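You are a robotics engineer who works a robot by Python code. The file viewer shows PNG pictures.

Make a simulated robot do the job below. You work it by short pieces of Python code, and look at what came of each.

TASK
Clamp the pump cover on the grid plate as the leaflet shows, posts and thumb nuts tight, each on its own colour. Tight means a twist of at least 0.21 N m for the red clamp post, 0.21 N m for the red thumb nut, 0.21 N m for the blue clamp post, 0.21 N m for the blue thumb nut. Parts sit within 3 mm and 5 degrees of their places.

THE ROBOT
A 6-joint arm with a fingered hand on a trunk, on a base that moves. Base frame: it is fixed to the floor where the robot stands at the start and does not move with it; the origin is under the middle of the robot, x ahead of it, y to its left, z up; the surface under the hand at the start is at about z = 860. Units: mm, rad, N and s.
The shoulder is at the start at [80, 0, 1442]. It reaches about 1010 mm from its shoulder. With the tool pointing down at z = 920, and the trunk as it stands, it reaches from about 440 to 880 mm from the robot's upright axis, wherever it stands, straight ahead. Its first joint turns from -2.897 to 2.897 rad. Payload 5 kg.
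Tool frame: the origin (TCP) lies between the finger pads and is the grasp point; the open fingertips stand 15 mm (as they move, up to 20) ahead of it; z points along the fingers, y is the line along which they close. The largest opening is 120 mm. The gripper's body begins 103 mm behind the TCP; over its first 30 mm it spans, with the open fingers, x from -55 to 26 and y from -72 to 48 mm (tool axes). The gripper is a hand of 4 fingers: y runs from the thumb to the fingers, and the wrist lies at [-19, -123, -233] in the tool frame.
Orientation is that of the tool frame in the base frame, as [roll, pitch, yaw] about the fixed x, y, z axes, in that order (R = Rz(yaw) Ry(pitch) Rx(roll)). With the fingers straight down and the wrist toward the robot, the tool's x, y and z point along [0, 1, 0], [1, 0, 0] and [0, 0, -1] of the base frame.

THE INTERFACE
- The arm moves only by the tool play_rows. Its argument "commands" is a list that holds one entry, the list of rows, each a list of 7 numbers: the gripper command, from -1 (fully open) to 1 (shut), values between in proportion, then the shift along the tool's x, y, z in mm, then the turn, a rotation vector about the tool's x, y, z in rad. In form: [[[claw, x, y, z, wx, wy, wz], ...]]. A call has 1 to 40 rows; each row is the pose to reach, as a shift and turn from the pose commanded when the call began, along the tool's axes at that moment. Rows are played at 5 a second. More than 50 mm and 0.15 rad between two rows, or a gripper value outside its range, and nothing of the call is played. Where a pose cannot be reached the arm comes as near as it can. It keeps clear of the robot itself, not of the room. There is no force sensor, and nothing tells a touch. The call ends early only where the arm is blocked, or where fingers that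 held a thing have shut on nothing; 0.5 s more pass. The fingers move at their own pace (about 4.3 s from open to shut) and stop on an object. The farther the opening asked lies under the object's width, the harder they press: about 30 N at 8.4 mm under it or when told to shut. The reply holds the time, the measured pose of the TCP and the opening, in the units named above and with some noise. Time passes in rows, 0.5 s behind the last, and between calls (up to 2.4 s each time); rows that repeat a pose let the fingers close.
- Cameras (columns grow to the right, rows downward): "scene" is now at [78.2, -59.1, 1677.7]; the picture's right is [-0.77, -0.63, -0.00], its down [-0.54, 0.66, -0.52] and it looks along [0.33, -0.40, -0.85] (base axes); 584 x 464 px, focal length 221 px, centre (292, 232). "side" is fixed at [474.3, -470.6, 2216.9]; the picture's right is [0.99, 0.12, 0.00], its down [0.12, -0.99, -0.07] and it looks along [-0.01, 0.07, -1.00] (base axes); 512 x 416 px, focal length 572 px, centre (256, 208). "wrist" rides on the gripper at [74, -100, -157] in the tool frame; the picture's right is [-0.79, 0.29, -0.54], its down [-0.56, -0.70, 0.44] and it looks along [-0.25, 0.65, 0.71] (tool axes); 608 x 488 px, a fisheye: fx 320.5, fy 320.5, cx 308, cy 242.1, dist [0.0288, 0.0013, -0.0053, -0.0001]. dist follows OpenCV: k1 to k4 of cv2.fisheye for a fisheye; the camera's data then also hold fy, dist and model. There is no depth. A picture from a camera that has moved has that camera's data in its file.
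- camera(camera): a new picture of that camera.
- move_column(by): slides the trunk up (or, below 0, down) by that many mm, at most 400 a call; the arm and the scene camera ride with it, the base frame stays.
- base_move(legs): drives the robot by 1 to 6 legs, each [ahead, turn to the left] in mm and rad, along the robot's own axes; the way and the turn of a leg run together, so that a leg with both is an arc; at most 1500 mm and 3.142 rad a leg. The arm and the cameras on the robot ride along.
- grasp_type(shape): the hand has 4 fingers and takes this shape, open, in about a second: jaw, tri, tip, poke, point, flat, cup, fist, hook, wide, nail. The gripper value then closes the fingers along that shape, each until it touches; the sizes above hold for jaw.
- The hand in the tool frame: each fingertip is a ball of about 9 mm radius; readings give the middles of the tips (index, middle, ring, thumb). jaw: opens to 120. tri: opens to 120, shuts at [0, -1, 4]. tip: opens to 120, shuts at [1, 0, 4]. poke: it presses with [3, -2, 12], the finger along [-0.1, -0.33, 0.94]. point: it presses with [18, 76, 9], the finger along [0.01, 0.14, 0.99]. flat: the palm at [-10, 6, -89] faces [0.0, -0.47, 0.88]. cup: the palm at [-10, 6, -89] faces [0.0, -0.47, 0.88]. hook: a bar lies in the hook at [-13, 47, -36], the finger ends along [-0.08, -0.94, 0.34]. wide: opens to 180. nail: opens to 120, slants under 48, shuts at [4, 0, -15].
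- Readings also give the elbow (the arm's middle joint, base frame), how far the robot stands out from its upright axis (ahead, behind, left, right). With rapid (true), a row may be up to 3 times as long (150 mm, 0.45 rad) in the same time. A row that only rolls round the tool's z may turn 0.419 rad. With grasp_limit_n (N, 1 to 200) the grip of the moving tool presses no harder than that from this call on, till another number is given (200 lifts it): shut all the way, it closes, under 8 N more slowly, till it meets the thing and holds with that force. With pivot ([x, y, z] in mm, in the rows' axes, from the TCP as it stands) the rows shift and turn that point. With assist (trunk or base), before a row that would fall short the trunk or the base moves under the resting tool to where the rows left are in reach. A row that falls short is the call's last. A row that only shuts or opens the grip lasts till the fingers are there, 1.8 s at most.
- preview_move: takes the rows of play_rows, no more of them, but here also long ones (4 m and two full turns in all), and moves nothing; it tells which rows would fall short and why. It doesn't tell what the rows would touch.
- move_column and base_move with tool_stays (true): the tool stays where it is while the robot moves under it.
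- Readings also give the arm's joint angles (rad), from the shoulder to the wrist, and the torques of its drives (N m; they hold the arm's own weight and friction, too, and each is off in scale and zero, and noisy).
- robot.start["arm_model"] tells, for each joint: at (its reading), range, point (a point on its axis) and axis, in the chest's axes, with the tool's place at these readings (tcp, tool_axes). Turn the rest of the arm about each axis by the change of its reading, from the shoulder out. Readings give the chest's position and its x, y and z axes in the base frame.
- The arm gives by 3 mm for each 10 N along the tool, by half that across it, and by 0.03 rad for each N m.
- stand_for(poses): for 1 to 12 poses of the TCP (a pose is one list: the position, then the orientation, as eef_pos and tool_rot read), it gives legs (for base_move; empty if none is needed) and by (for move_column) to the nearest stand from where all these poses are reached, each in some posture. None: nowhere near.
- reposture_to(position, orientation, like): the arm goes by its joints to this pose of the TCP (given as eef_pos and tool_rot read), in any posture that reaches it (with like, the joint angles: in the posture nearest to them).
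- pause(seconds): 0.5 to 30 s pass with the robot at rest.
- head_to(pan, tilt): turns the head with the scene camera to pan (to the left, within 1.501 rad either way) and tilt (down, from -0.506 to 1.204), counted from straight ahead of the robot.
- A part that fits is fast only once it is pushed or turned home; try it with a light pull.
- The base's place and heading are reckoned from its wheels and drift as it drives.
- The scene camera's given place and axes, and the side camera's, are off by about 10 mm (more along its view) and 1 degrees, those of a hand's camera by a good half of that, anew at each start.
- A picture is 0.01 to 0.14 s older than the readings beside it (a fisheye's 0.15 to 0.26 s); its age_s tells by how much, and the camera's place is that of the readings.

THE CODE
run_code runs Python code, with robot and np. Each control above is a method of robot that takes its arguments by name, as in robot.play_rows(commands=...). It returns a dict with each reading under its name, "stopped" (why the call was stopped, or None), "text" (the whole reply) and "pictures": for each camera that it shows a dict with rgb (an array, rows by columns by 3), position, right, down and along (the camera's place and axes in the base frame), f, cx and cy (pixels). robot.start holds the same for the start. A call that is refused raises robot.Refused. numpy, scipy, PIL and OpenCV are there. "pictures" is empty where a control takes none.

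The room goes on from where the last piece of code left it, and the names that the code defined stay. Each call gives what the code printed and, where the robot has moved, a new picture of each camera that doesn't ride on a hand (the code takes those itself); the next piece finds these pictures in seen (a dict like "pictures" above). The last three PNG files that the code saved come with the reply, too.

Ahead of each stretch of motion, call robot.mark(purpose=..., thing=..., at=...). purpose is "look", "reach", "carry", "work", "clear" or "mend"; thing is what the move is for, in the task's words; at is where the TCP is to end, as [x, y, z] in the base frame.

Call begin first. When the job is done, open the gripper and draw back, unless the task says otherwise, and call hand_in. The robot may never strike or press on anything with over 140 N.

Request:
begin()

```text
The code runs in /workdir/runs/start0.
t: 0.0
eef_pos: [466.0, -541.1, 1135.5]
tool_rot: [-3.141, 0.0, 1.571]
finger_gap: 119.7
shape: jaw
fingertips: [[8.3, 67.5, 3.6], [-14.3, 69.2, 4.6], [-36.4, 69.3, 0.2], [-0.3, -69.6, 1.6]]
joint angles: [1.131, 0.824, 0.0, 1.393, 0.602, -1.852, -0.85]
joint torques: [1.26, 28.42, 0.84, 9.15, 1.07, 0.78, 0.21]
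elbow: [217.0, -292.8, 1193.1]
trunk travel left (down, up): [-721.0, 119.0]
robot x, y, heading: [1.3, 0.8, 0.003]
stands out: [558.0, 296.0, 338.0, 616.0]
chest position: [-0.3, -0.1, 1442.3]
chest axes: [[1.0, 0.0, -0.0001], [0.0, 1.0, 0.0002], [0.0001, -0.0002, 1.0]]
head pan, tilt: [-0.885, 1.025]
at 0 s; pictures: scene, side
```

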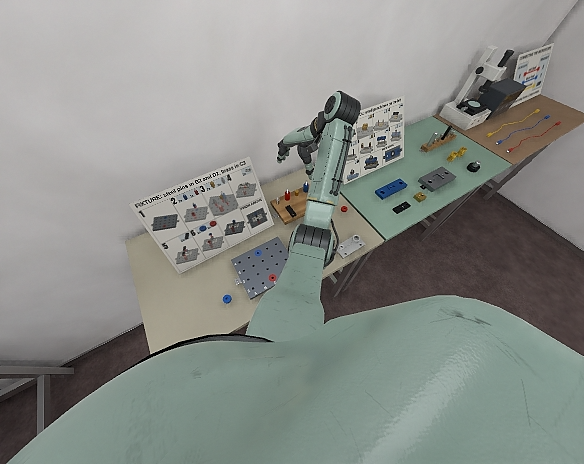

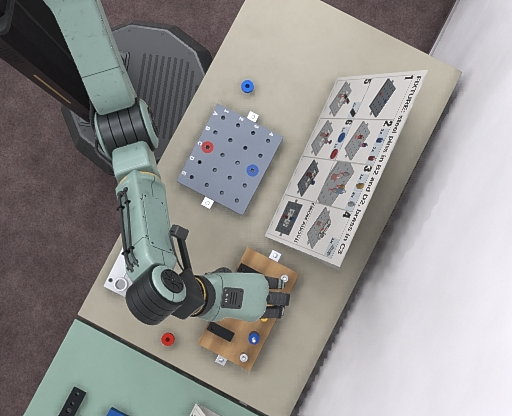

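```python
from PIL import Image
import cv2, os
print(robot.start.keys())
print(robot.start['arm_model'])
pics={}
for c in ['scene','side','wrist']:
    r=robot.camera(camera=c)
    print(r['text'])
    p=r['pictures'][c]; pics[c]=p
    print({k:v for k,v in p.items() if k!='rgb'})
def save(p,name,box=None,s=2):
    a=p['rgb'] if isinstance(p,dict) else p
    im=Image.fromarray(np.asarray(a).astype(np.uint8))
    if box: im=im.crop(box)
    im=im.resize((int(im.width*s),int(im.height*s)),Image.LANCZOS)
    im.save(name)
save(pics['wrist'],'w.png',s=2)
save(pics['side'],'s.png',(90,50,450,400),s=3.5)
save(pics['scene'],'c.png',(120,130,400,330),s=4.5)
```

```text
dict_keys(['stopped', 'text', 't', 'eef_pos', 'tool_rot', 'finger_gap', 'shape', 'fingertips', 'joint angles', 'joint torques', 'elbow', 'trunk travel left (down, up)', 'robot x, y, heading', 'stands out', 'chest position', 'chest axes', 'head pan, tilt', 'pictures', 'arm_model'])
{'at': [1.13185, 0.82467, 0.0, 1.39365, 0.60231, -1.85214, -0.85067], 'range': [[-2.86234, 2.86234], [-1.15192, 2.16421], [0.0, 0.0], [0.03491, 2.56563], [-2.86234, 2.86234], [-2.00713, 2.00713], [-3.00197, 3.00197]], 'point': [[79.9, 0.3, 105.1], [79.9, 0.3, 0.1], [118.0, -80.9, -82.8], [218.1, -294.1, -247.8], [264.9, -393.8, -213.1], [343.3, -560.6, -73.6], [385.4, -560.7, -129.5]], 'axis': [[0.0001, -0.0002, -1.0], [-0.9052, -0.425, 0.0], [0.0, 0.0, 0.0], [-0.9052, -0.425, 0.0], [0.339, -0.7219, 0.6033], [-0.6006, -0.6596, -0.4518], [0.6015, -0.0005, -0.7989]], 'slides': [False, False, False, False, False, False, False], 'tcp': [466.1, -541.3, -306.7], 'tool_axes': [[0.0002, 1.0, -0.0005], [1.0, -0.0002, -0.0004], [-0.0004, -0.0005, -1.0]]}
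taken
{'position': array([  78.2,  -59.1, 1677.7]), 'right': array([-7.740e-01, -6.331e-01, -1.000e-04]), 'down': array([-0.541 ,  0.6614, -0.5195]), 'along': array([ 0.329 , -0.4021, -0.8545]), 'f': 221.0, 'cx': 292.0, 'cy': 232.0, 'age_s': 0.024}
taken
{'position': array([ 474.3, -470.6, 2216.9]), 'right': array([0.9927, 0.1205, 0.    ]), 'down': array([ 0.1202, -0.9905, -0.0664]), 'along': array([-0.008 ,  0.0659, -0.9978]), 'f': 571.5, 'cx': 256.0, 'cy': 208.0, 'age_s': 0.052}
taken
{'position': array([ 366.9, -468.9, 1292.2]), 'right': array([ 0.2897, -0.7889,  0.5419]), 'down': array([-0.7003, -0.5607, -0.4419]), 'along': array([ 0.6525, -0.2515, -0.7149]), 'f': 320.5, 'cx': 308.0, 'cy': 242.1, 'fy': 320.5, 'dist': array([ 0.0288,  0.0013, -0.0053, -0.0001]), 'model': 'fisheye', 'age_s': 0.192}
at 0 s; pictures: w.png, s.png, c.png
```

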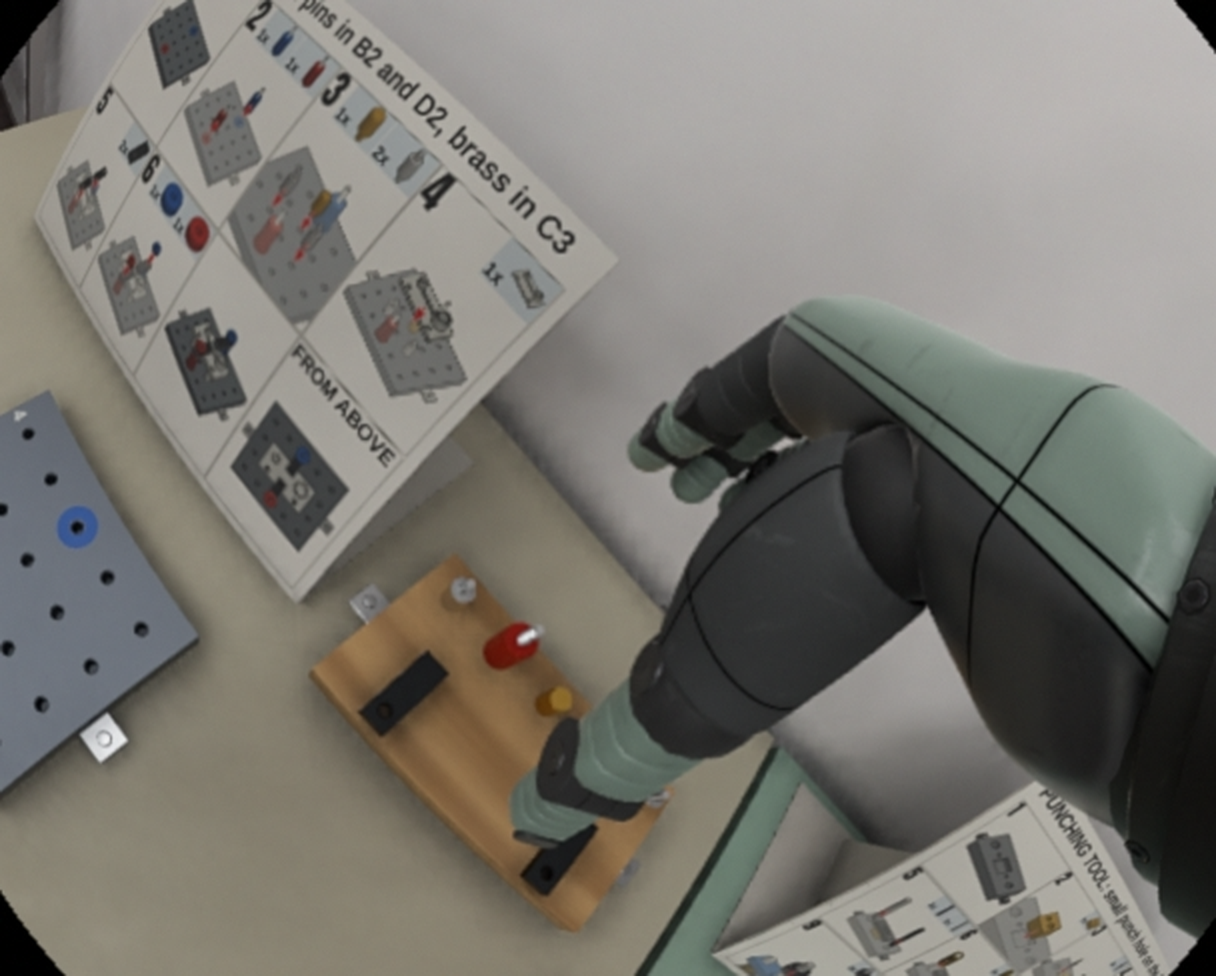

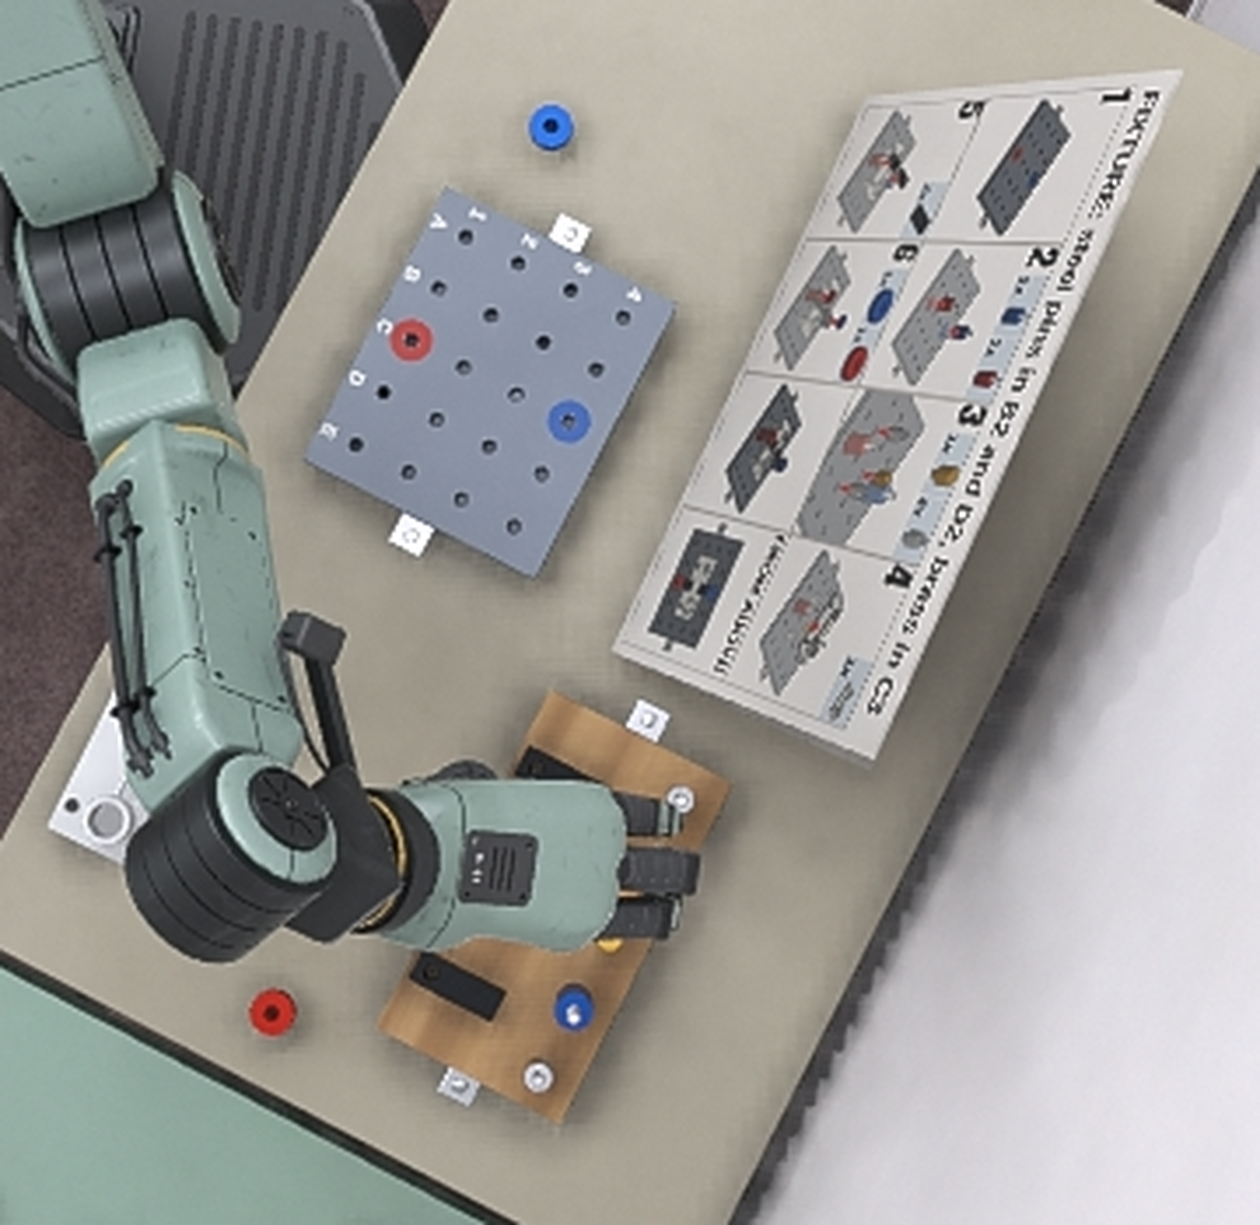

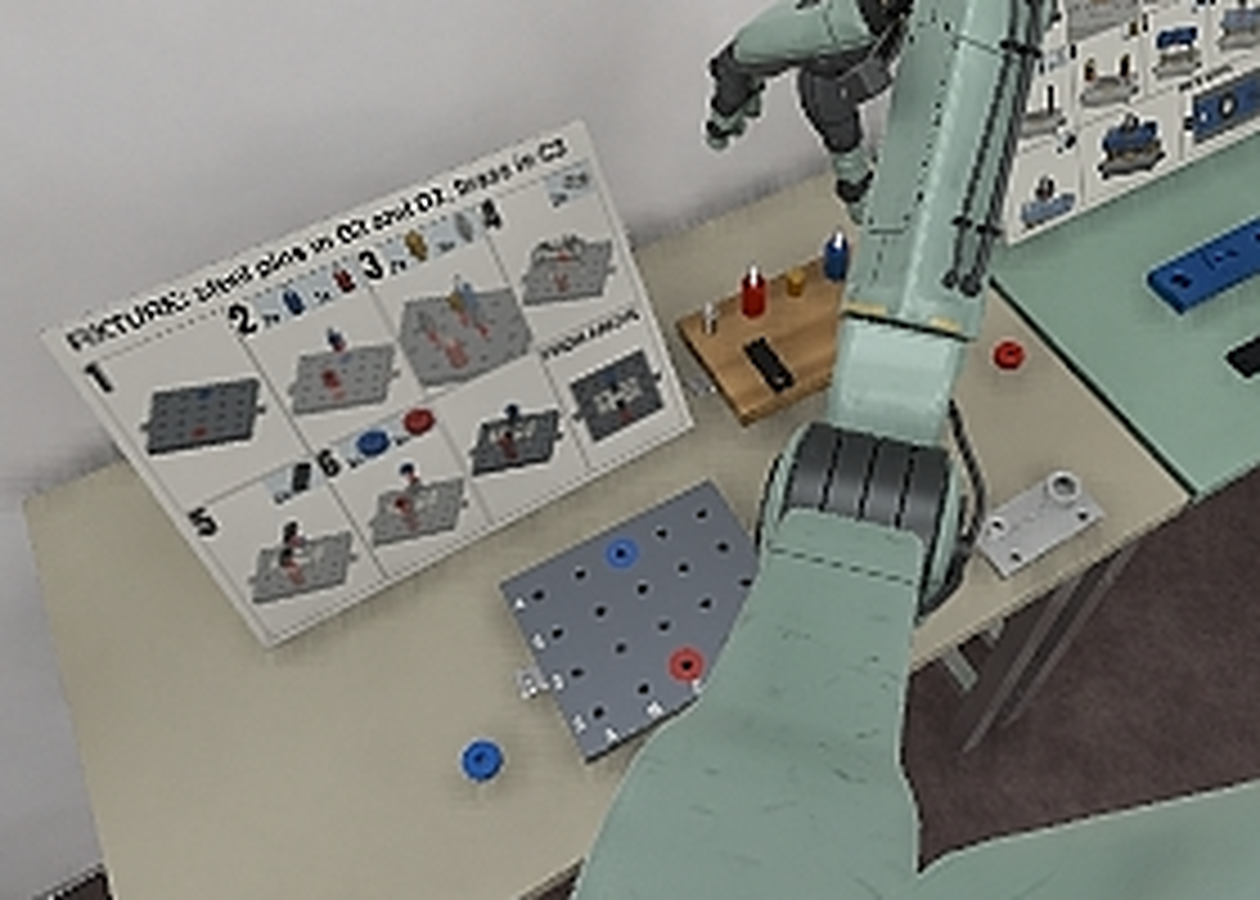

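```python
from scipy.spatial.transform import Rotation as Rot
def grab(c,n=8):
    acc=[];ps=[]
    for i in range(n):
        p=robot.camera(camera=c)['pictures'][c]
        acc.append(p['rgb'].astype(np.float32)); ps.append(p)
    q=dict(p); q['rgb']=np.mean(acc,0)
    for k in ['position','right','down','along']:
        q[k]=np.mean([x[k] for x in ps],0)
    q['sd']=np.std([x['position'] for x in ps],0)
    return q
def camR(p):
    M=np.array([p['right'],p['down'],p['along']],float).T
    u,s,vt=np.linalg.svd(M); return u@vt
def proj(p,X):
    X=np.asarray(X,float); c=(X-p['position'])@camR(p)
    if p.get('model')=='fisheye':
        r=np.hypot(c[...,0],c[...,1]); th=np.arctan2(r,c[...,2]); k=p['dist']
        td=th*(1+k[0]*th**2+k[1]*th**4+k[2]*th**6+k[3]*th**8)
        s=td/np.maximum(r,1e-9)
        return np.stack([p['cx']+p['f']*c[...,0]*s,p['cy']+p['fy']*c[...,1]*s],-1)
    return np.stack([p['cx']+p['f']*c[...,0]/c[...,2],p['cy']+p['f']*c[...,1]/c[...,2]],-1)
def ray(p,uv):
    uv=np.asarray(uv,float)
    x=(uv[...,0]-p['cx'])/p['f']; y=(uv[...,1]-p['cy'])/p.get('fy',p['f'])
    if p.get('model')=='fisheye':
        td=np.hypot(x,y); th=td.copy(); k=p['dist']
        for i in range(20):
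            th=td/(1+k[0]*th**2+k[1]*th**4+k[2]*th**6+k[3]*th**8)
        s=np.sin(th)/np.maximum(td,1e-9)
        c=np.stack([x*s,y*s,np.cos(th)],-1)
    else:
        c=np.stack([x,y,np.ones_like(x)],-1); c/=np.linalg.norm(c,axis=-1,keepdims=True)
    return c@camR(p).T
def hit(p,uv,z):
    d=ray(p,uv); t=(z-p['position'][2])/d[...,2]
    return p['position']+d*np.asarray(t)[...,None]
def tri(obs):
    A=np.zeros((3,3));b=np.zeros(3)
    for p,uv in obs:
        d=ray(p,uv);M=np.eye(3)-np.outer(d,d);A+=M;b+=M@p['position']
    X=np.linalg.solve(A,b)
    return X,[np.round(proj(p,X)-uv,2) for p,uv in obs]
def rect(p,o,ex,ey,w,h,res):
    xs=np.arange(int(w/res))*res; ys=np.arange(int(h/res))*res
    X=np.asarray(o)+xs[None,:,None]*np.asarray(ex)+ys[:,None,None]*np.asarray(ey)
    uv=proj(p,X).astype(np.float32)
    return np.clip(cv2.remap(p['rgb'].astype(np.float32),uv[...,0],uv[...,1],cv2.INTER_CUBIC),0,255)
np.set_printoptions(suppress=True,precision=3,linewidth=150)
W0=grab('wrist',12);S0=grab('side',12);C0=grab('scene',12)
print(W0['sd'],W0['position'])
# leaflet corners
def sS(x,y): return np.array([90+(x+.5)/3.5-.5,50+(y+.5)/3.5-.5])
def sC(x,y): return np.array([120+(x+.5)/4.5-.5,130+(y+.5)/4.5-.5])
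def sW(x,y): return np.array([(x+.5)/2-.5,(y+.5)/2-.5])
TR=tri([(S0,sS(872,765)),(C0,sC(581,120)),(W0,sW(619,259))]);print(TR)
BR=tri([(S0,sS(612,650)),(C0,sC(693,426)),(W0,sW(297,600))]);print(BR)
BL=tri([(S0,sS(866,97)),(C0,sC(270,648)),(W0,sW(35,216))]);print(BL)
TL=tri([(S0,sS(1183,70)),(C0,sC(40,330))]);print(TL)
ex=BR[0]-BL[0];w=np.linalg.norm(ex);ex/=w
ey=BR[0]-TR[0];h=np.linalg.norm(ey);ey/=h
print(w,h,ex,ey)
o=TR[0]-ex*w
save(rect(W0,o-10*ex-10*ey,ex,ey,w+20,h+20,0.27),'l1.png',s=1)
save(rect(S0,o-10*ex-10*ey,ex,ey,w+20,h+20,0.27),'l2.png',s=1)
```

```text
[0. 0. 0.] [ 366.9 -468.9 1292.2]
(array([ 637.822, -486.145, 1118.889]), [array([ 1.09, -3.78]), array([ 0.12, -2.49]), array([-3.11,  7.71])])
(array([ 500.126, -439.698,  836.039]), [array([ 3.66, -0.77]), array([-0.31, -1.62]), array([-5.79,  8.03])])
(array([626.483, -28.183, 841.76 ]), [array([ 2.36, -3.5 ]), array([ 1.19, -2.  ]), array([-2.63,  3.82])])
(array([ 770.591,  -79.652, 1113.712]), [array([ 1.84, -3.17]), array([ 2.55, -0.24])])
430.51437551652134 317.99686189038977 [-0.294 -0.956 -0.013] [-0.433  0.146 -0.889]
at 0 s; pictures: l1.png, l2.png
```

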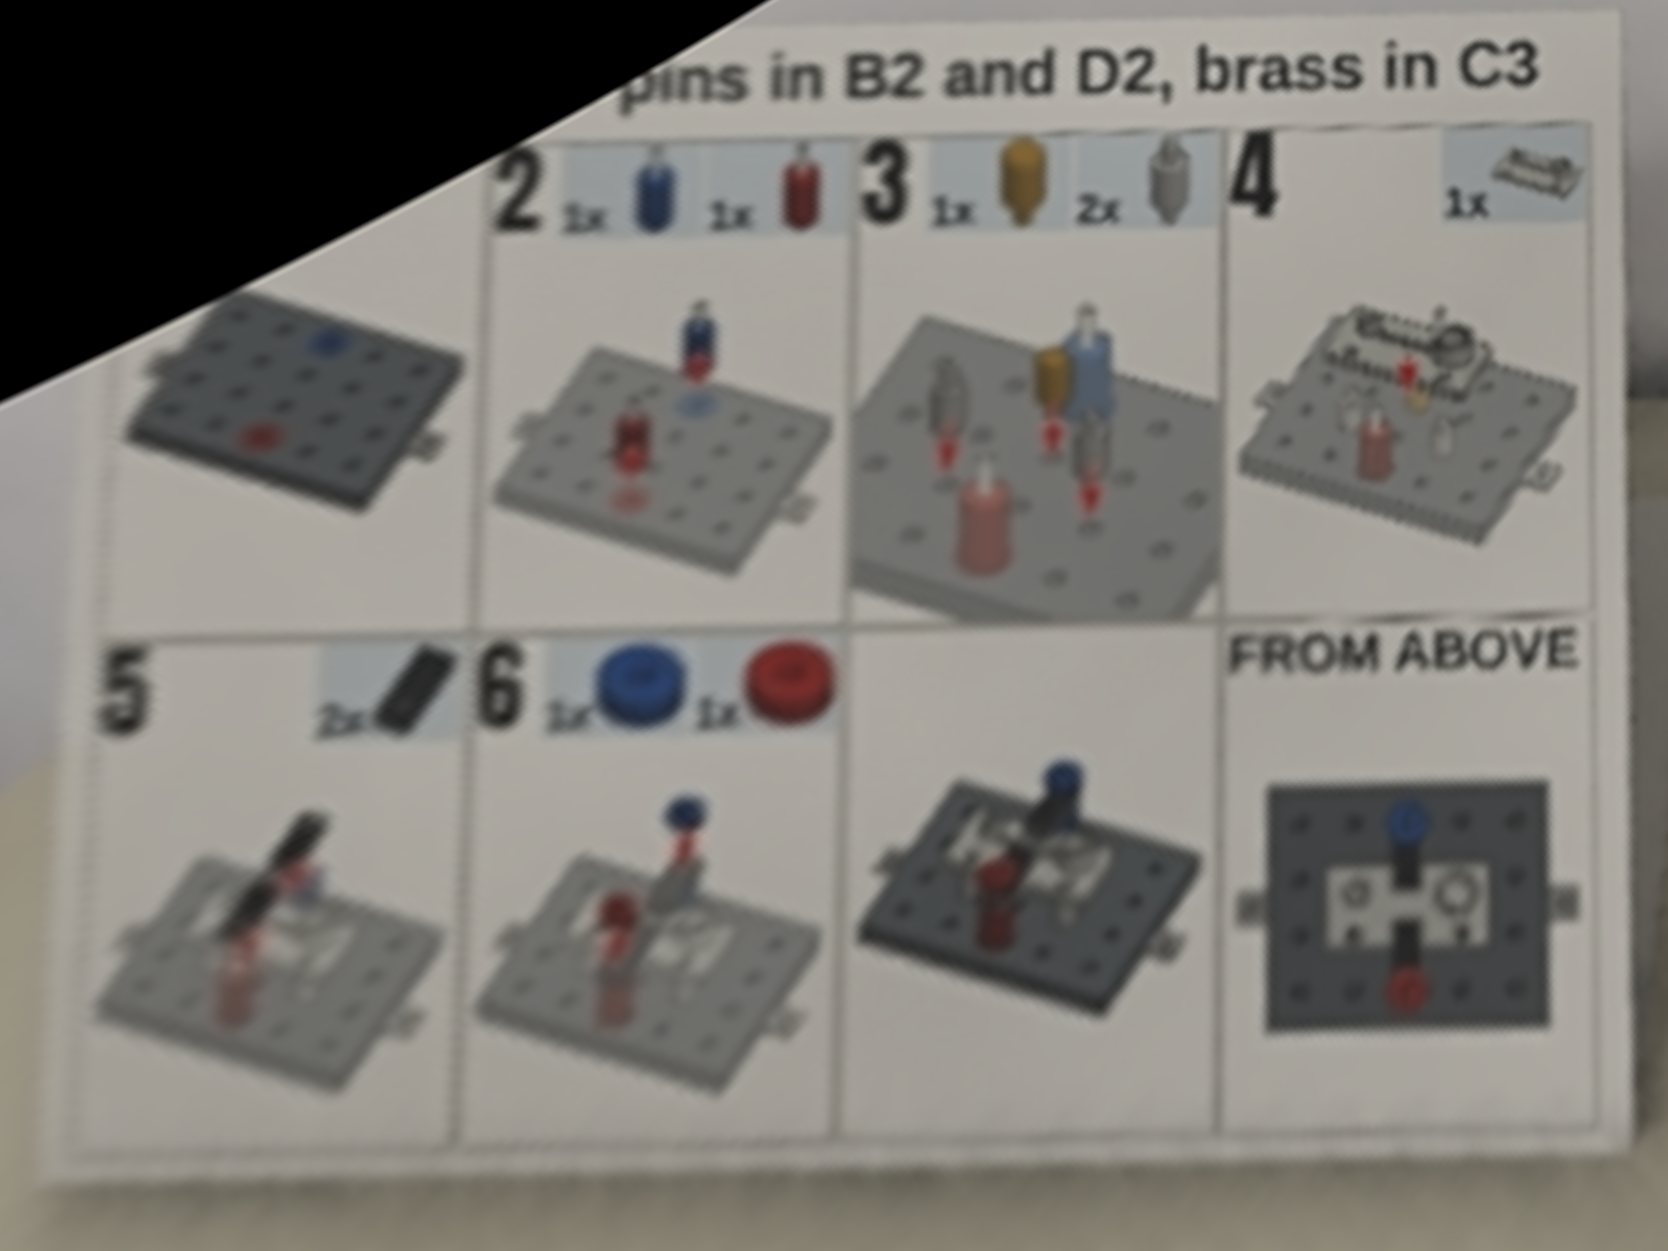

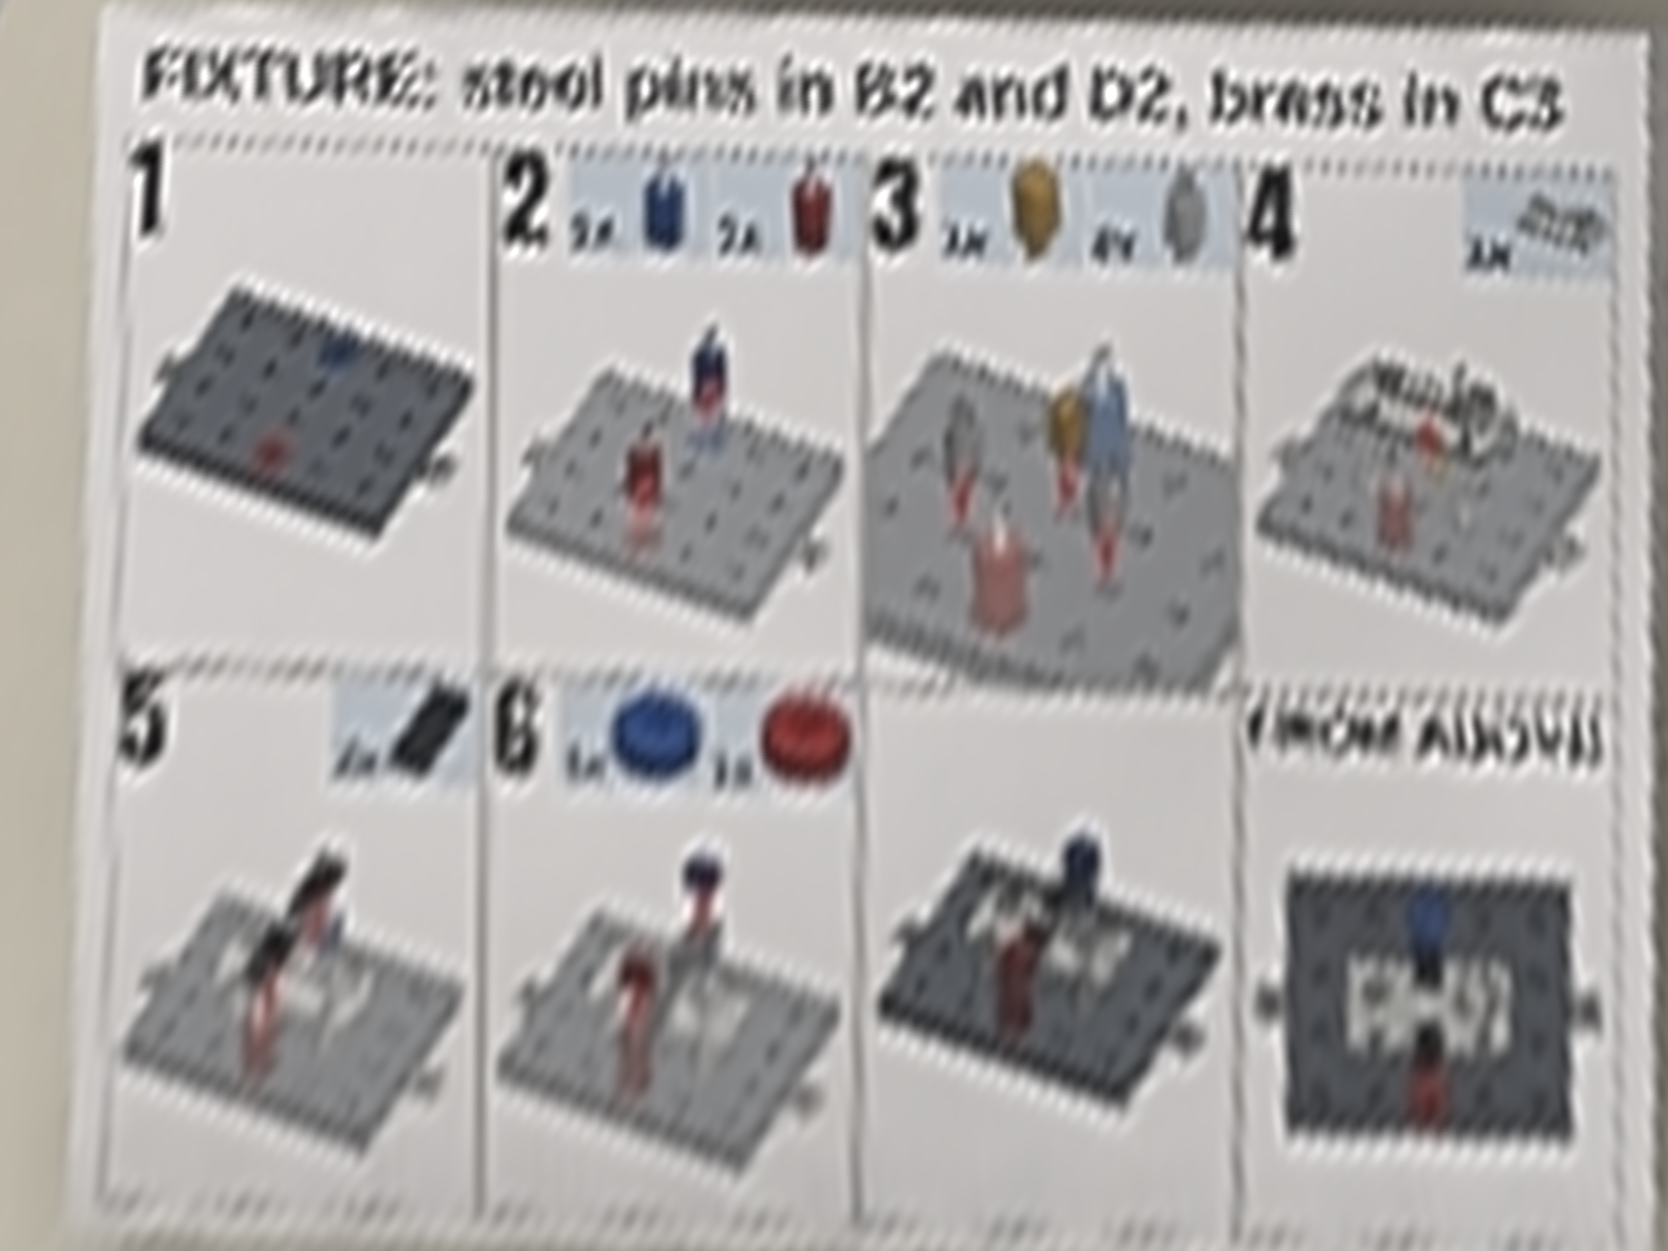

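```python
from PIL import ImageDraw
def zoom(p,name,box,s=8,pts=None,gain=1.0,grid=10,lines=None):
    a=np.clip(p['rgb']*gain,0,255).astype(np.uint8)
    box=[int(b) for b in box]
    im=Image.fromarray(a).crop(box); im=im.resize((int(im.width*s),int(im.height*s)),Image.BICUBIC)
    d=ImageDraw.Draw(im)
    f=lambda u,v:((u-box[0]+.5)*s-.5,(v-box[1]+.5)*s-.5)
    if grid:
        for u in range(-(-box[0]//grid)*grid,box[2],grid):
            x,_=f(u,0); d.line([(x,0),(x,8)],fill=(255,255,0)); d.text((x+2,8),str(u),fill=(255,255,0))
        for v in range(-(-box[1]//grid)*grid,box[3],grid):
            _,y=f(0,v); d.line([(0,y),(8,y)],fill=(255,255,0)); d.text((10,y-5),str(v),fill=(255,255,0))
    if pts is not None:
        for u,v in np.reshape(pts,(-1,2)):
            x,y=f(u,v); d.line([(x-4,y),(x+4,y)],fill=(0,255,0)); d.line([(x,y-4),(x,y+4)],fill=(0,255,0))
    if lines is not None:
        for L in lines:
            d.line([f(u,v) for u,v in L],fill=(0,255,0))
    if name: im.save(name)
    return im
zoom(S0,'a.png',(165,70,300,225),8)
zoom(S0,'b.png',(95,240,305,380),7)
zoom(W0,'c.png',(145,265,350,475),6,gain=1.3)
for n,uv,z in [('C1',sS(410,340),855),('C4',sS(568,421),855),('A1',sS(466,236),855),('E1',sS(356,444),855),('bn',sS(550,127),850),('rn',sS(272,1012),850),('bp',sS(573,1010),890),('s1',sS(680,798),880),('s2',sS(538,1077),880),('cov',sS(108,820),850)]:
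    print(n,hit(S0,uv,z))
```

```text
C1 [ 328.08  -248.406  855.   ]
C4 [ 442.655 -290.951  855.   ]
A1 [ 357.286 -171.929  855.   ]
E1 [ 300.436 -324.186  855.   ]
bn [405.254 -87.689 850.   ]
rn [ 292.857 -712.755  850.   ]
bp [ 493.688 -680.636  890.   ]
s1 [ 547.615 -535.603  880.   ]
s2 [ 476.218 -728.226  880.   ]
cov [ 165.514 -598.594  850.   ]
at 0 s; pictures: a.png, b.png, c.png
```

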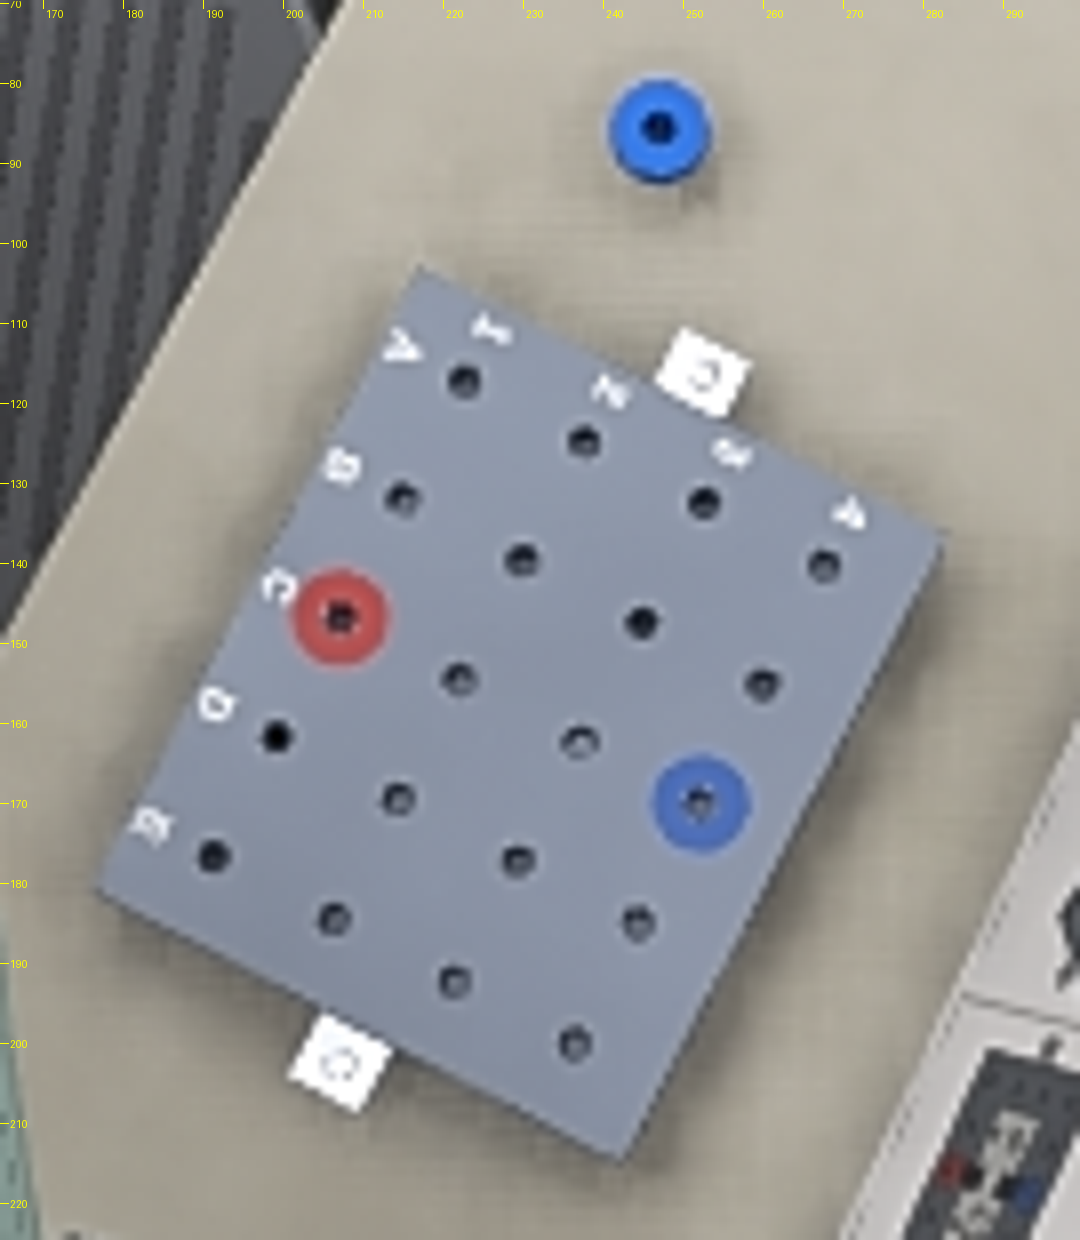

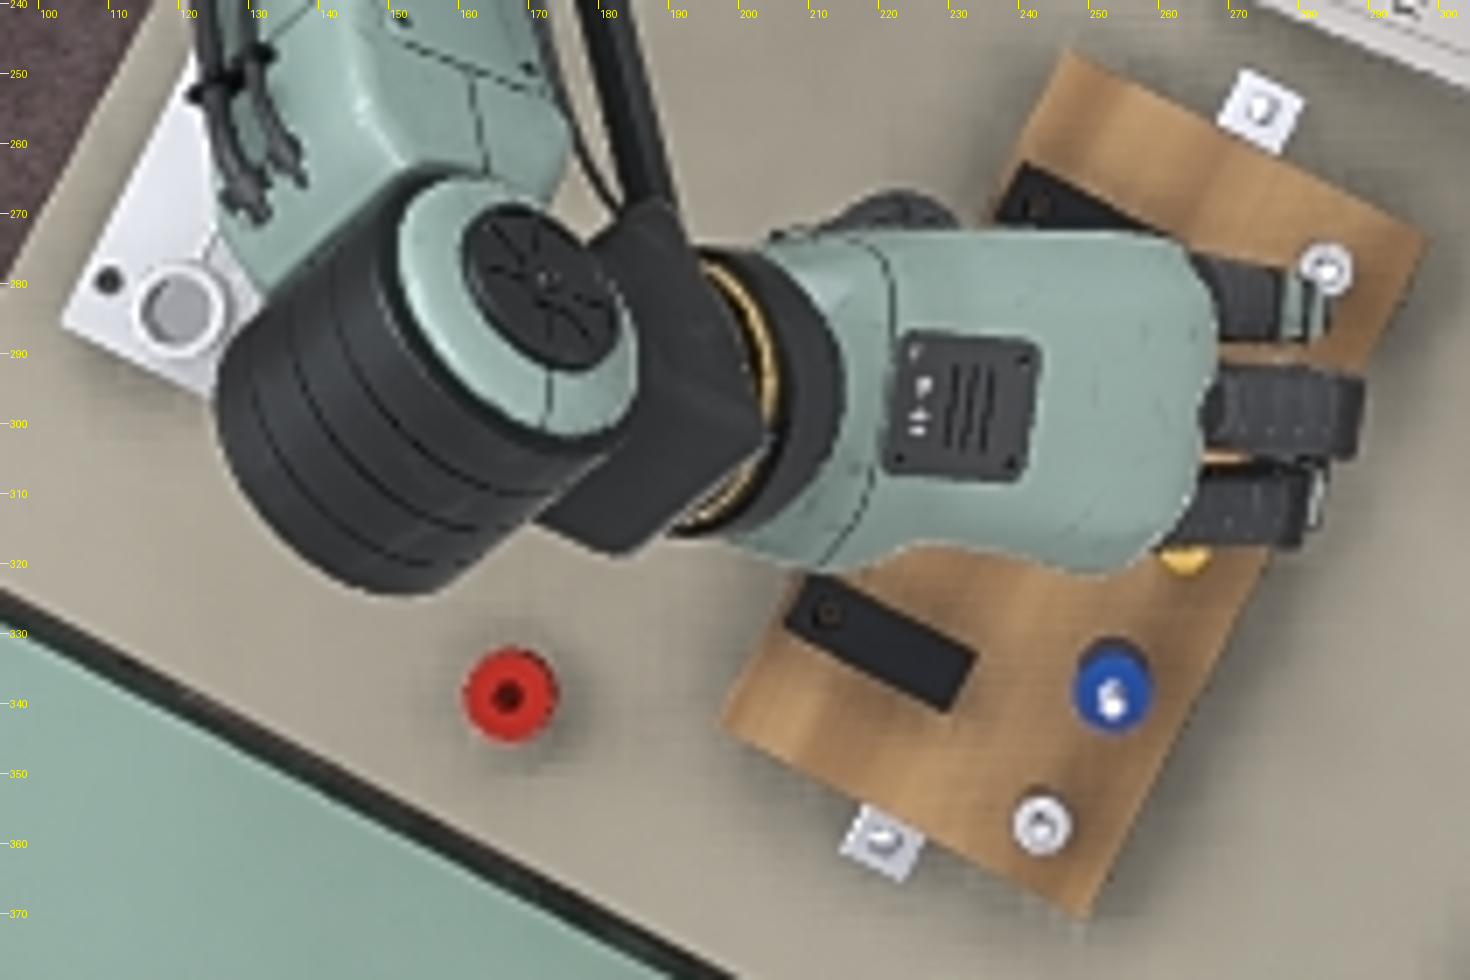

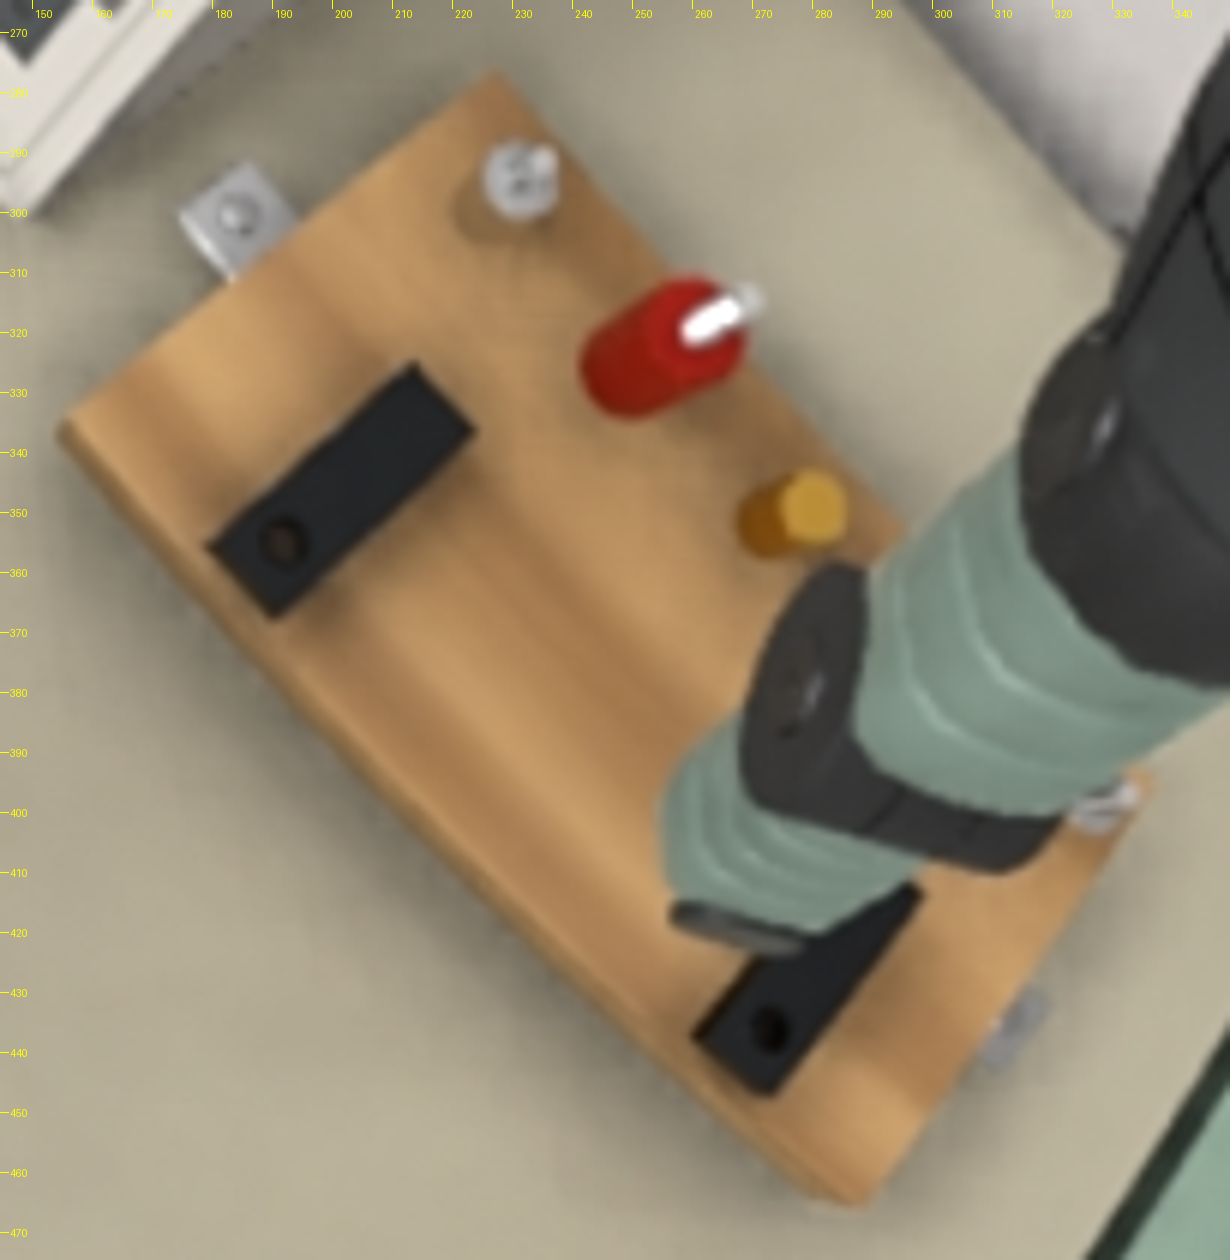

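```python
from scipy.optimize import least_squares
AM=robot.start['arm_model']
q0=np.array(AM['at']);QR=np.array(AM['range']);PT=np.array(AM['point']);AX=np.array(AM['axis'])
act=[0,1,3,4,5,6]
def rod(a,t):
    K=np.array([[0,-a[2],a[1]],[a[2],0,-a[0]],[-a[1],a[0],0]]);return np.eye(3)+np.sin(t)*K+(1-np.cos(t))*K@K
def fk(q,pts=False):
    R=np.eye(3);t=np.zeros(3);P=[];A=[]
    for i in act:
        a=AX[i]/np.linalg.norm(AX[i])
        P.append(R@PT[i]+t);A.append(R@a)
        Ri=rod(a,q[i]-q0[i]); t=t+R@(PT[i]-Ri@PT[i]); R=R@Ri
    p=R@np.array(AM['tcp'])+t; Rt=R@np.array(AM['tool_axes']).T
    return (p,Rt,np.array(P),np.array(A)) if pts else (p,Rt)
def ik(p,R,q,it=40):
    q=np.array(q,float)
    for k in range(it):
        pp,RR,P,A=fk(q,True)
        e=np.r_[p-pp,Rot.from_matrix(R@RR.T).as_rotvec()*300]
        if np.linalg.norm(e)<0.02: break
        J=np.vstack([np.cross(A,pp-P).T,A.T*300])
        dq=J.T@np.linalg.solve(J@J.T+4*np.eye(6),e)
        dq*=min(1,0.4/np.abs(dq).max())
        q[act]+=dq
    ok=np.linalg.norm(e)<0.5
    m=np.min(np.minimum(q-QR[:,0],QR[:,1]-q)[act])
    return q,ok,m
def Rdown(h):
    # h: heading (deg) of tool y (thumb->fingers) in base frame
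    a=np.radians(h); y=np.array([np.cos(a),np.sin(a),0]); z=np.array([0,0,-1.]); return np.array([np.cross(y,z),y,z]).T
def scan(P,base=(0,0,0),cz=1442.3,verbose=False):
    Rb=Rot.from_euler('z',base[2]).as_matrix()
    p=Rb.T@(np.array(P,float)-[base[0],base[1],cz])
    h0=np.degrees(np.arctan2(p[1],p[0]-80)+base[2]); h0=round(h0/5)*5
    qs=q0.copy(); qs[0]=-np.arctan2(p[1],p[0]-80); qs[4]=0; qs[6]=0
    qs,ok,m=ik(p,Rb.T@Rdown(h0),qs,100)
    out={}
    for sg in (1,-1):
        q=qs.copy()
        for d in range(0,200,5):
            q,ok,m=ik(p,Rb.T@Rdown(h0+sg*d),q)
            if not ok: break
            out[h0+sg*d]=(q.copy(),m)
    hs=sorted(out)
    good=[h for h in hs if out[h][1]>0.02]
    if verbose:
        for h in hs[::3]: print(h,out[h][0],round(out[h][1],2))
    runs=[]
    for h in good:
        if runs and h-runs[-1][1]==5: runs[-1][1]=h
        else: runs.append([h,h])
    return h0,runs
places={'C1':(328,-248,900),'C4':(443,-291,900),'s1':(547,-535,890),'s2':(476,-728,890),'st2':(420,-680,880),'cov':(185,-560,860),'rn':(293,-713,860),'bn':(405,-88,860)}
for cz in (1442,1500,1555):
    print(cz)
    for n,P in places.items(): print(' ',n,scan(P,cz=cz))
scan(places['C1'],verbose=True)
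```

```text
1442
  C1 (-45, [[-120, 30]])
  C4 (-40, [[-125, 50]])
  s1 (-50, [[-125, 10]])
  s2 (-60, [])
  st2 (-65, [[-115, -30]])
  cov (-80, [[-220, 45]])
  rn (-75, [[-125, -40]])
  bn (-15, [[-100, 70]])
1500
  C1 (-45, [[-135, 50]])
  C4 (-40, [[-140, 70]])
  s1 (-50, [[-110, -5]])
  s2 (-60, [])
  st2 (-65, [[-90, -55]])
  cov (-80, [[-200, 25]])
  rn (-75, [[-105, -60]])
  bn (-15, [[-115, 90]])
1555
  C1 (-45, [[-150, 65]])
  C4 (-40, [[-170, 130]])
  s1 (-50, [[-90, -25]])
  s2 (-60, [])
  st2 (-65, [])
  cov (-80, [[-180, 5]])
  rn (-75, [])
  bn (-15, [[-135, 115]])
-240 [ 0.813  0.257  0.     1.647  0.243 -2.522  3.529] -0.53
-225 [ 0.745  0.256  0.     1.649  0.044 -2.549  3.211] -0.54
-210 [ 0.677  0.239  0.     1.672 -0.164 -2.545  2.882] -0.54
-195 [ 0.612  0.208  0.     1.715 -0.357 -2.508  2.565] -0.5
-180 [ 0.553  0.164  0.     1.774 -0.512 -2.442  2.277] -0.43
-165 [ 0.5    0.108  0.     1.846 -0.623 -2.35   2.023] -0.34
-150 [ 0.458  0.042  0.     1.926 -0.689 -2.236  1.797] -0.23
-135 [ 0.431 -0.031  0.     2.009 -0.714 -2.103  1.59 ] -0.1
-120 [ 0.424 -0.11   0.     2.09  -0.701 -1.952  1.391] 0.05
-105 [ 0.445 -0.189  0.     2.164 -0.65  -1.785  1.182] 0.22
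-90 [ 0.502 -0.263  0.     2.225 -0.556 -1.608  0.946] 0.34
-75 [ 0.598 -0.32   0.     2.268 -0.407 -1.441  0.658] 0.3
-60 [ 0.729 -0.351  0.     2.29  -0.195 -1.323  0.306] 0.28
-45 [ 0.871 -0.347  0.     2.287  0.054 -1.297 -0.083] 0.28
-30 [ 0.996 -0.31   0.     2.261  0.284 -1.368 -0.446] 0.3
-15 [ 1.085 -0.249  0.     2.213  0.458 -1.499 -0.746] 0.35
0 [ 1.134 -0.173  0.     2.149  0.579 -1.651 -0.989] 0.36
15 [ 1.148 -0.094  0.     2.073  0.656 -1.802 -1.196] 0.21
30 [ 1.137 -0.016  0.     1.991  0.699 -1.943 -1.386] 0.06
45 [ 1.106  0.057  0.     1.909  0.71  -2.074 -1.572] -0.07
60 [ 1.062  0.121  0.     1.83   0.689 -2.193 -1.765] -0.19
75 [ 1.007  0.174  0.     1.761  0.635 -2.299 -1.973] -0.29
90 [ 0.946  0.216  0.     1.705  0.543 -2.392 -2.203] -0.39
105 [ 0.881  0.244  0.     1.666  0.412 -2.468 -2.463] -0.46
120 [ 0.813  0.257  0.     1.647  0.243 -2.522 -2.754] -0.52
135 [ 0.745  0.256  0.     1.649  0.044 -2.549 -3.072] -0.54
150 [ 0.677  0.239  0.     1.672 -0.164 -2.545 -3.401] -0.54
at 0 s; pictures: none, as the robot has not moved
```

```python
import time
def reach(P,h,base,cz):
    Rb=Rot.from_euler('z',base[2]).as_matrix()
    p=Rb.T@(np.array(P,float)-[base[0],base[1],cz])
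    h0=np.degrees(np.arctan2(p[1],p[0]-80)+base[2])
    q=np.array([-np.arctan2(p[1],p[0]-80),0.3,0,1.4,0,-1.0,0])
    d=(h-h0+180)%360-180
    for hh in np.linspace(h0,h0+d,int(abs(d)/20)+2):
        q,ok,m=ik(p,Rb.T@Rdown(hh),q,25)
    return q,ok,m
need=[('C1',(328,-248,900),-110),('C1st',(346,-255,915),-110),('C4st',(425,-284,915),70),('s1',(547,-535,890),-30),('s2',(476,-728,890),-50),('st2',(410,-678,875),-110),('st1',(465,-531,875),-110),('cov',(185,-560,850),-110),('cov',(185,-560,850),-20),('covp',(385,-270,900),-110),('rn',(293,-713,850),-60),('bn',(405,-88,850),0)]
for th,d in [(-100,120),(-100,180),(-95,150),(-110,160)]:
    base=(d*np.cos(np.radians(th)),d*np.sin(np.radians(th)),np.radians(th))
    for cz in (1480,1520):
        print(th,d,cz,[(n,round(m,2) if ok else 'X') for n,P,h in need for q,ok,m in [reach(P,h,base,cz)]],scan(places['C1'],base,cz),scan(places['C4'],base,cz))
print([hit(S0,uv,840) for uv in [(208,70),(77,317),(245,0),(322,0),(460,68)]])
print([hit(S0,uv,250) for uv in [(113,27),(150,22),(195,42),(210,58),(62,100),(63,125),(80,155),(112,175)]])
print(robot.camera(camera='side').keys())
```

```text
-100 120 1480 [('C1', np.float64(-0.11)), ('C1st', np.float64(-0.12)), ('C4st', np.float64(0.17)), ('s1', np.float64(0.98)), ('s2', np.float64(0.85)), ('st2', np.float64(0.64)), ('st1', np.float64(0.44)), ('cov', np.float64(0.57)), ('cov', np.float64(0.67)), ('covp', np.float64(-0.04)), ('rn', np.float64(1.01)), ('bn', np.float64(0.72))] (-10, [[-95, 80]]) (-10, [[-110, 95]])
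-100 120 1520 [('C1', np.float64(-0.01)), ('C1st', np.float64(-0.03)), ('C4st', np.float64(0.26)), ('s1', np.float64(1.06)), ('s2', np.float64(0.65)), ('st2', np.float64(0.76)), ('st1', np.float64(0.54)), ('cov', np.float64(0.67)), ('cov', np.float64(0.77)), ('covp', np.float64(0.05)), ('rn', np.float64(1.14)), ('bn', np.float64(0.84))] (-10, [[-105, 90]]) (-10, [[-125, 120]])
-100 180 1480 [('C1', np.float64(-0.17)), ('C1st', np.float64(-0.18)), ('C4st', np.float64(0.23)), ('s1', np.float64(0.95)), ('s2', np.float64(1.03)), ('st2', np.float64(0.54)), ('st1', np.float64(0.36)), ('cov', np.float64(0.48)), ('cov', np.float64(0.66)), ('covp', np.float64(-0.1)), ('rn', np.float64(0.97)), ('bn', np.float64(0.69))] (0, [[-85, 90]]) (-5, [[-105, 105]])
-100 180 1520 [('C1', np.float64(-0.08)), ('C1st', np.float64(-0.09)), ('C4st', np.float64(0.32)), ('s1', np.float64(1.07)), ('s2', np.float64(0.91)), ('st2', np.float64(0.65)), ('st1', np.float64(0.46)), ('cov', np.float64(0.58)), ('cov', np.float64(0.78)), ('covp', np.float64(-0.0)), ('rn', np.float64(1.09)), ('bn', np.float64(0.69))] (0, [[-95, 105]]) (-5, [[-120, 130]])
-95 150 1480 [('C1', np.float64(-0.16)), ('C1st', np.float64(-0.17)), ('C4st', np.float64(0.18)), ('s1', np.float64(0.94)), ('s2', np.float64(1.04)), ('st2', np.float64(0.57)), ('st1', np.float64(0.37)), ('cov', np.float64(0.55)), ('cov', np.float64(0.66)), ('covp', np.float64(-0.09)), ('rn', np.float64(0.98)), ('bn', np.float64(0.71))] (-5, [[-85, 85]]) (-10, [[-105, 95]])
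-95 150 1520 [('C1', np.float64(-0.06)), ('C1st', np.float64(-0.08)), ('C4st', np.float64(0.27)), ('s1', np.float64(1.06)), ('s2', np.float64(0.9)), ('st2', np.float64(0.68)), ('st1', np.float64(0.47)), ('cov', np.float64(0.65)), ('cov', np.float64(0.76)), ('covp', np.float64(0.0)), ('rn', np.float64(1.1)), ('bn', np.float64(0.82))] (-5, [[-95, 95]]) (-10, [[-115, 115]])
-110 160 1480 [('C1', np.float64(-0.11)), ('C1st', np.float64(-0.12)), ('C4st', np.float64(0.25)), ('s1', np.float64(1.03)), ('s2', np.float64(0.74)), ('st2', np.float64(0.65)), ('st1', np.float64(0.46)), ('cov', np.float64(0.48)), ('cov', np.float64(0.74)), ('covp', np.float64(-0.03)), ('rn', np.float64(1.01)), ('bn', np.float64(0.63))] (-5, [[-90, 90]]) (-5, [[-115, 125]])
-110 160 1520 [('C1', np.float64(-0.01)), ('C1st', np.float64(-0.03)), ('C4st', np.float64(0.34)), ('s1', np.float64(0.91)), ('s2', np.float64(0.49)), ('st2', np.float64(0.55)), ('st1', np.float64(0.58)), ('cov', np.float64(0.58)), ('cov', np.float64(0.85)), ('covp', np.float64(0.07)), ('rn', np.float64(1.13)), ('bn', np.float64(0.63))] (-5, [[-105, 105]]) (-5, [[-170, 135]])
[array([305.431, -56.909, 840.   ]), array([  70.954, -689.643,  840.   ]), array([374.087, 129.153, 840.   ]), array([563.237, 152.11 , 840.   ]), array([918.856,  22.579, 840.   ])]
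[array([-118.673,  233.124,  250.   ]), array([  8.352, 266.721, 250.   ]), array([175.038, 214.362, 250.   ]), array([234.633, 163.771, 250.   ]), array([-259.767,  -46.984,  250.   ]), array([-243.684, -134.057,  250.   ]), array([-170.072, -231.265,  250.   ]), array([ -50.245, -287.07 ,  250.   ])]
dict_keys(['stopped', 'text', 'taken', 'pictures'])
at 0 s; pictures: none, as the robot has not moved
```

```python
q=q0.copy()
for th,d in [(0,0),(-25,0),(-50,0),(-75,0),(-100,0),(-100,60),(-100,120)]:
    b=(d*np.cos(np.radians(th)),d*np.sin(np.radians(th)),np.radians(th))
    Rb=Rot.from_euler('z',b[2]).as_matrix()
    q,ok,m=ik(Rb.T@(np.array([466,-541,1135.5])-[b[0],b[1],1522]),Rb.T@Rdown(0),q)
    print(th,d,q,ok,round(m,2),Rb@fk(q,True)[2][2]+[b[0],b[1],1522])
```

```text
0 0 [ 1.132  0.731  0.     1.324  0.583 -1.716 -0.944] True 0.29 [ 207.552 -271.75  1244.758]
-25 0 [ 0.66   0.665  0.     1.451  0.575 -1.75  -0.884] True 0.26 [ 201.084 -283.997 1225.538]
-50 0 [ 0.17   0.632  0.     1.512  0.557 -1.75  -0.829] True 0.26 [ 188.511 -295.783 1216.559]
-75 0 [-0.326  0.638  0.     1.501  0.531 -1.72  -0.788] True 0.29 [ 172.592 -304.797 1218.161]
-100 0 [-0.812  0.682  0.     1.419  0.508 -1.665 -0.771] True 0.34 [ 156.797 -309.008 1230.287]
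-100 60 [-0.89   0.591  0.     1.589  0.476 -1.705 -0.674] True 0.3 [ 145.733 -333.394 1205.631]
-100 120 [-0.979  0.515  0.     1.729  0.437 -1.73  -0.581] True 0.28 [ 134.19  -359.432 1186.886]
at 0 s; pictures: none, as the robot has not moved
```

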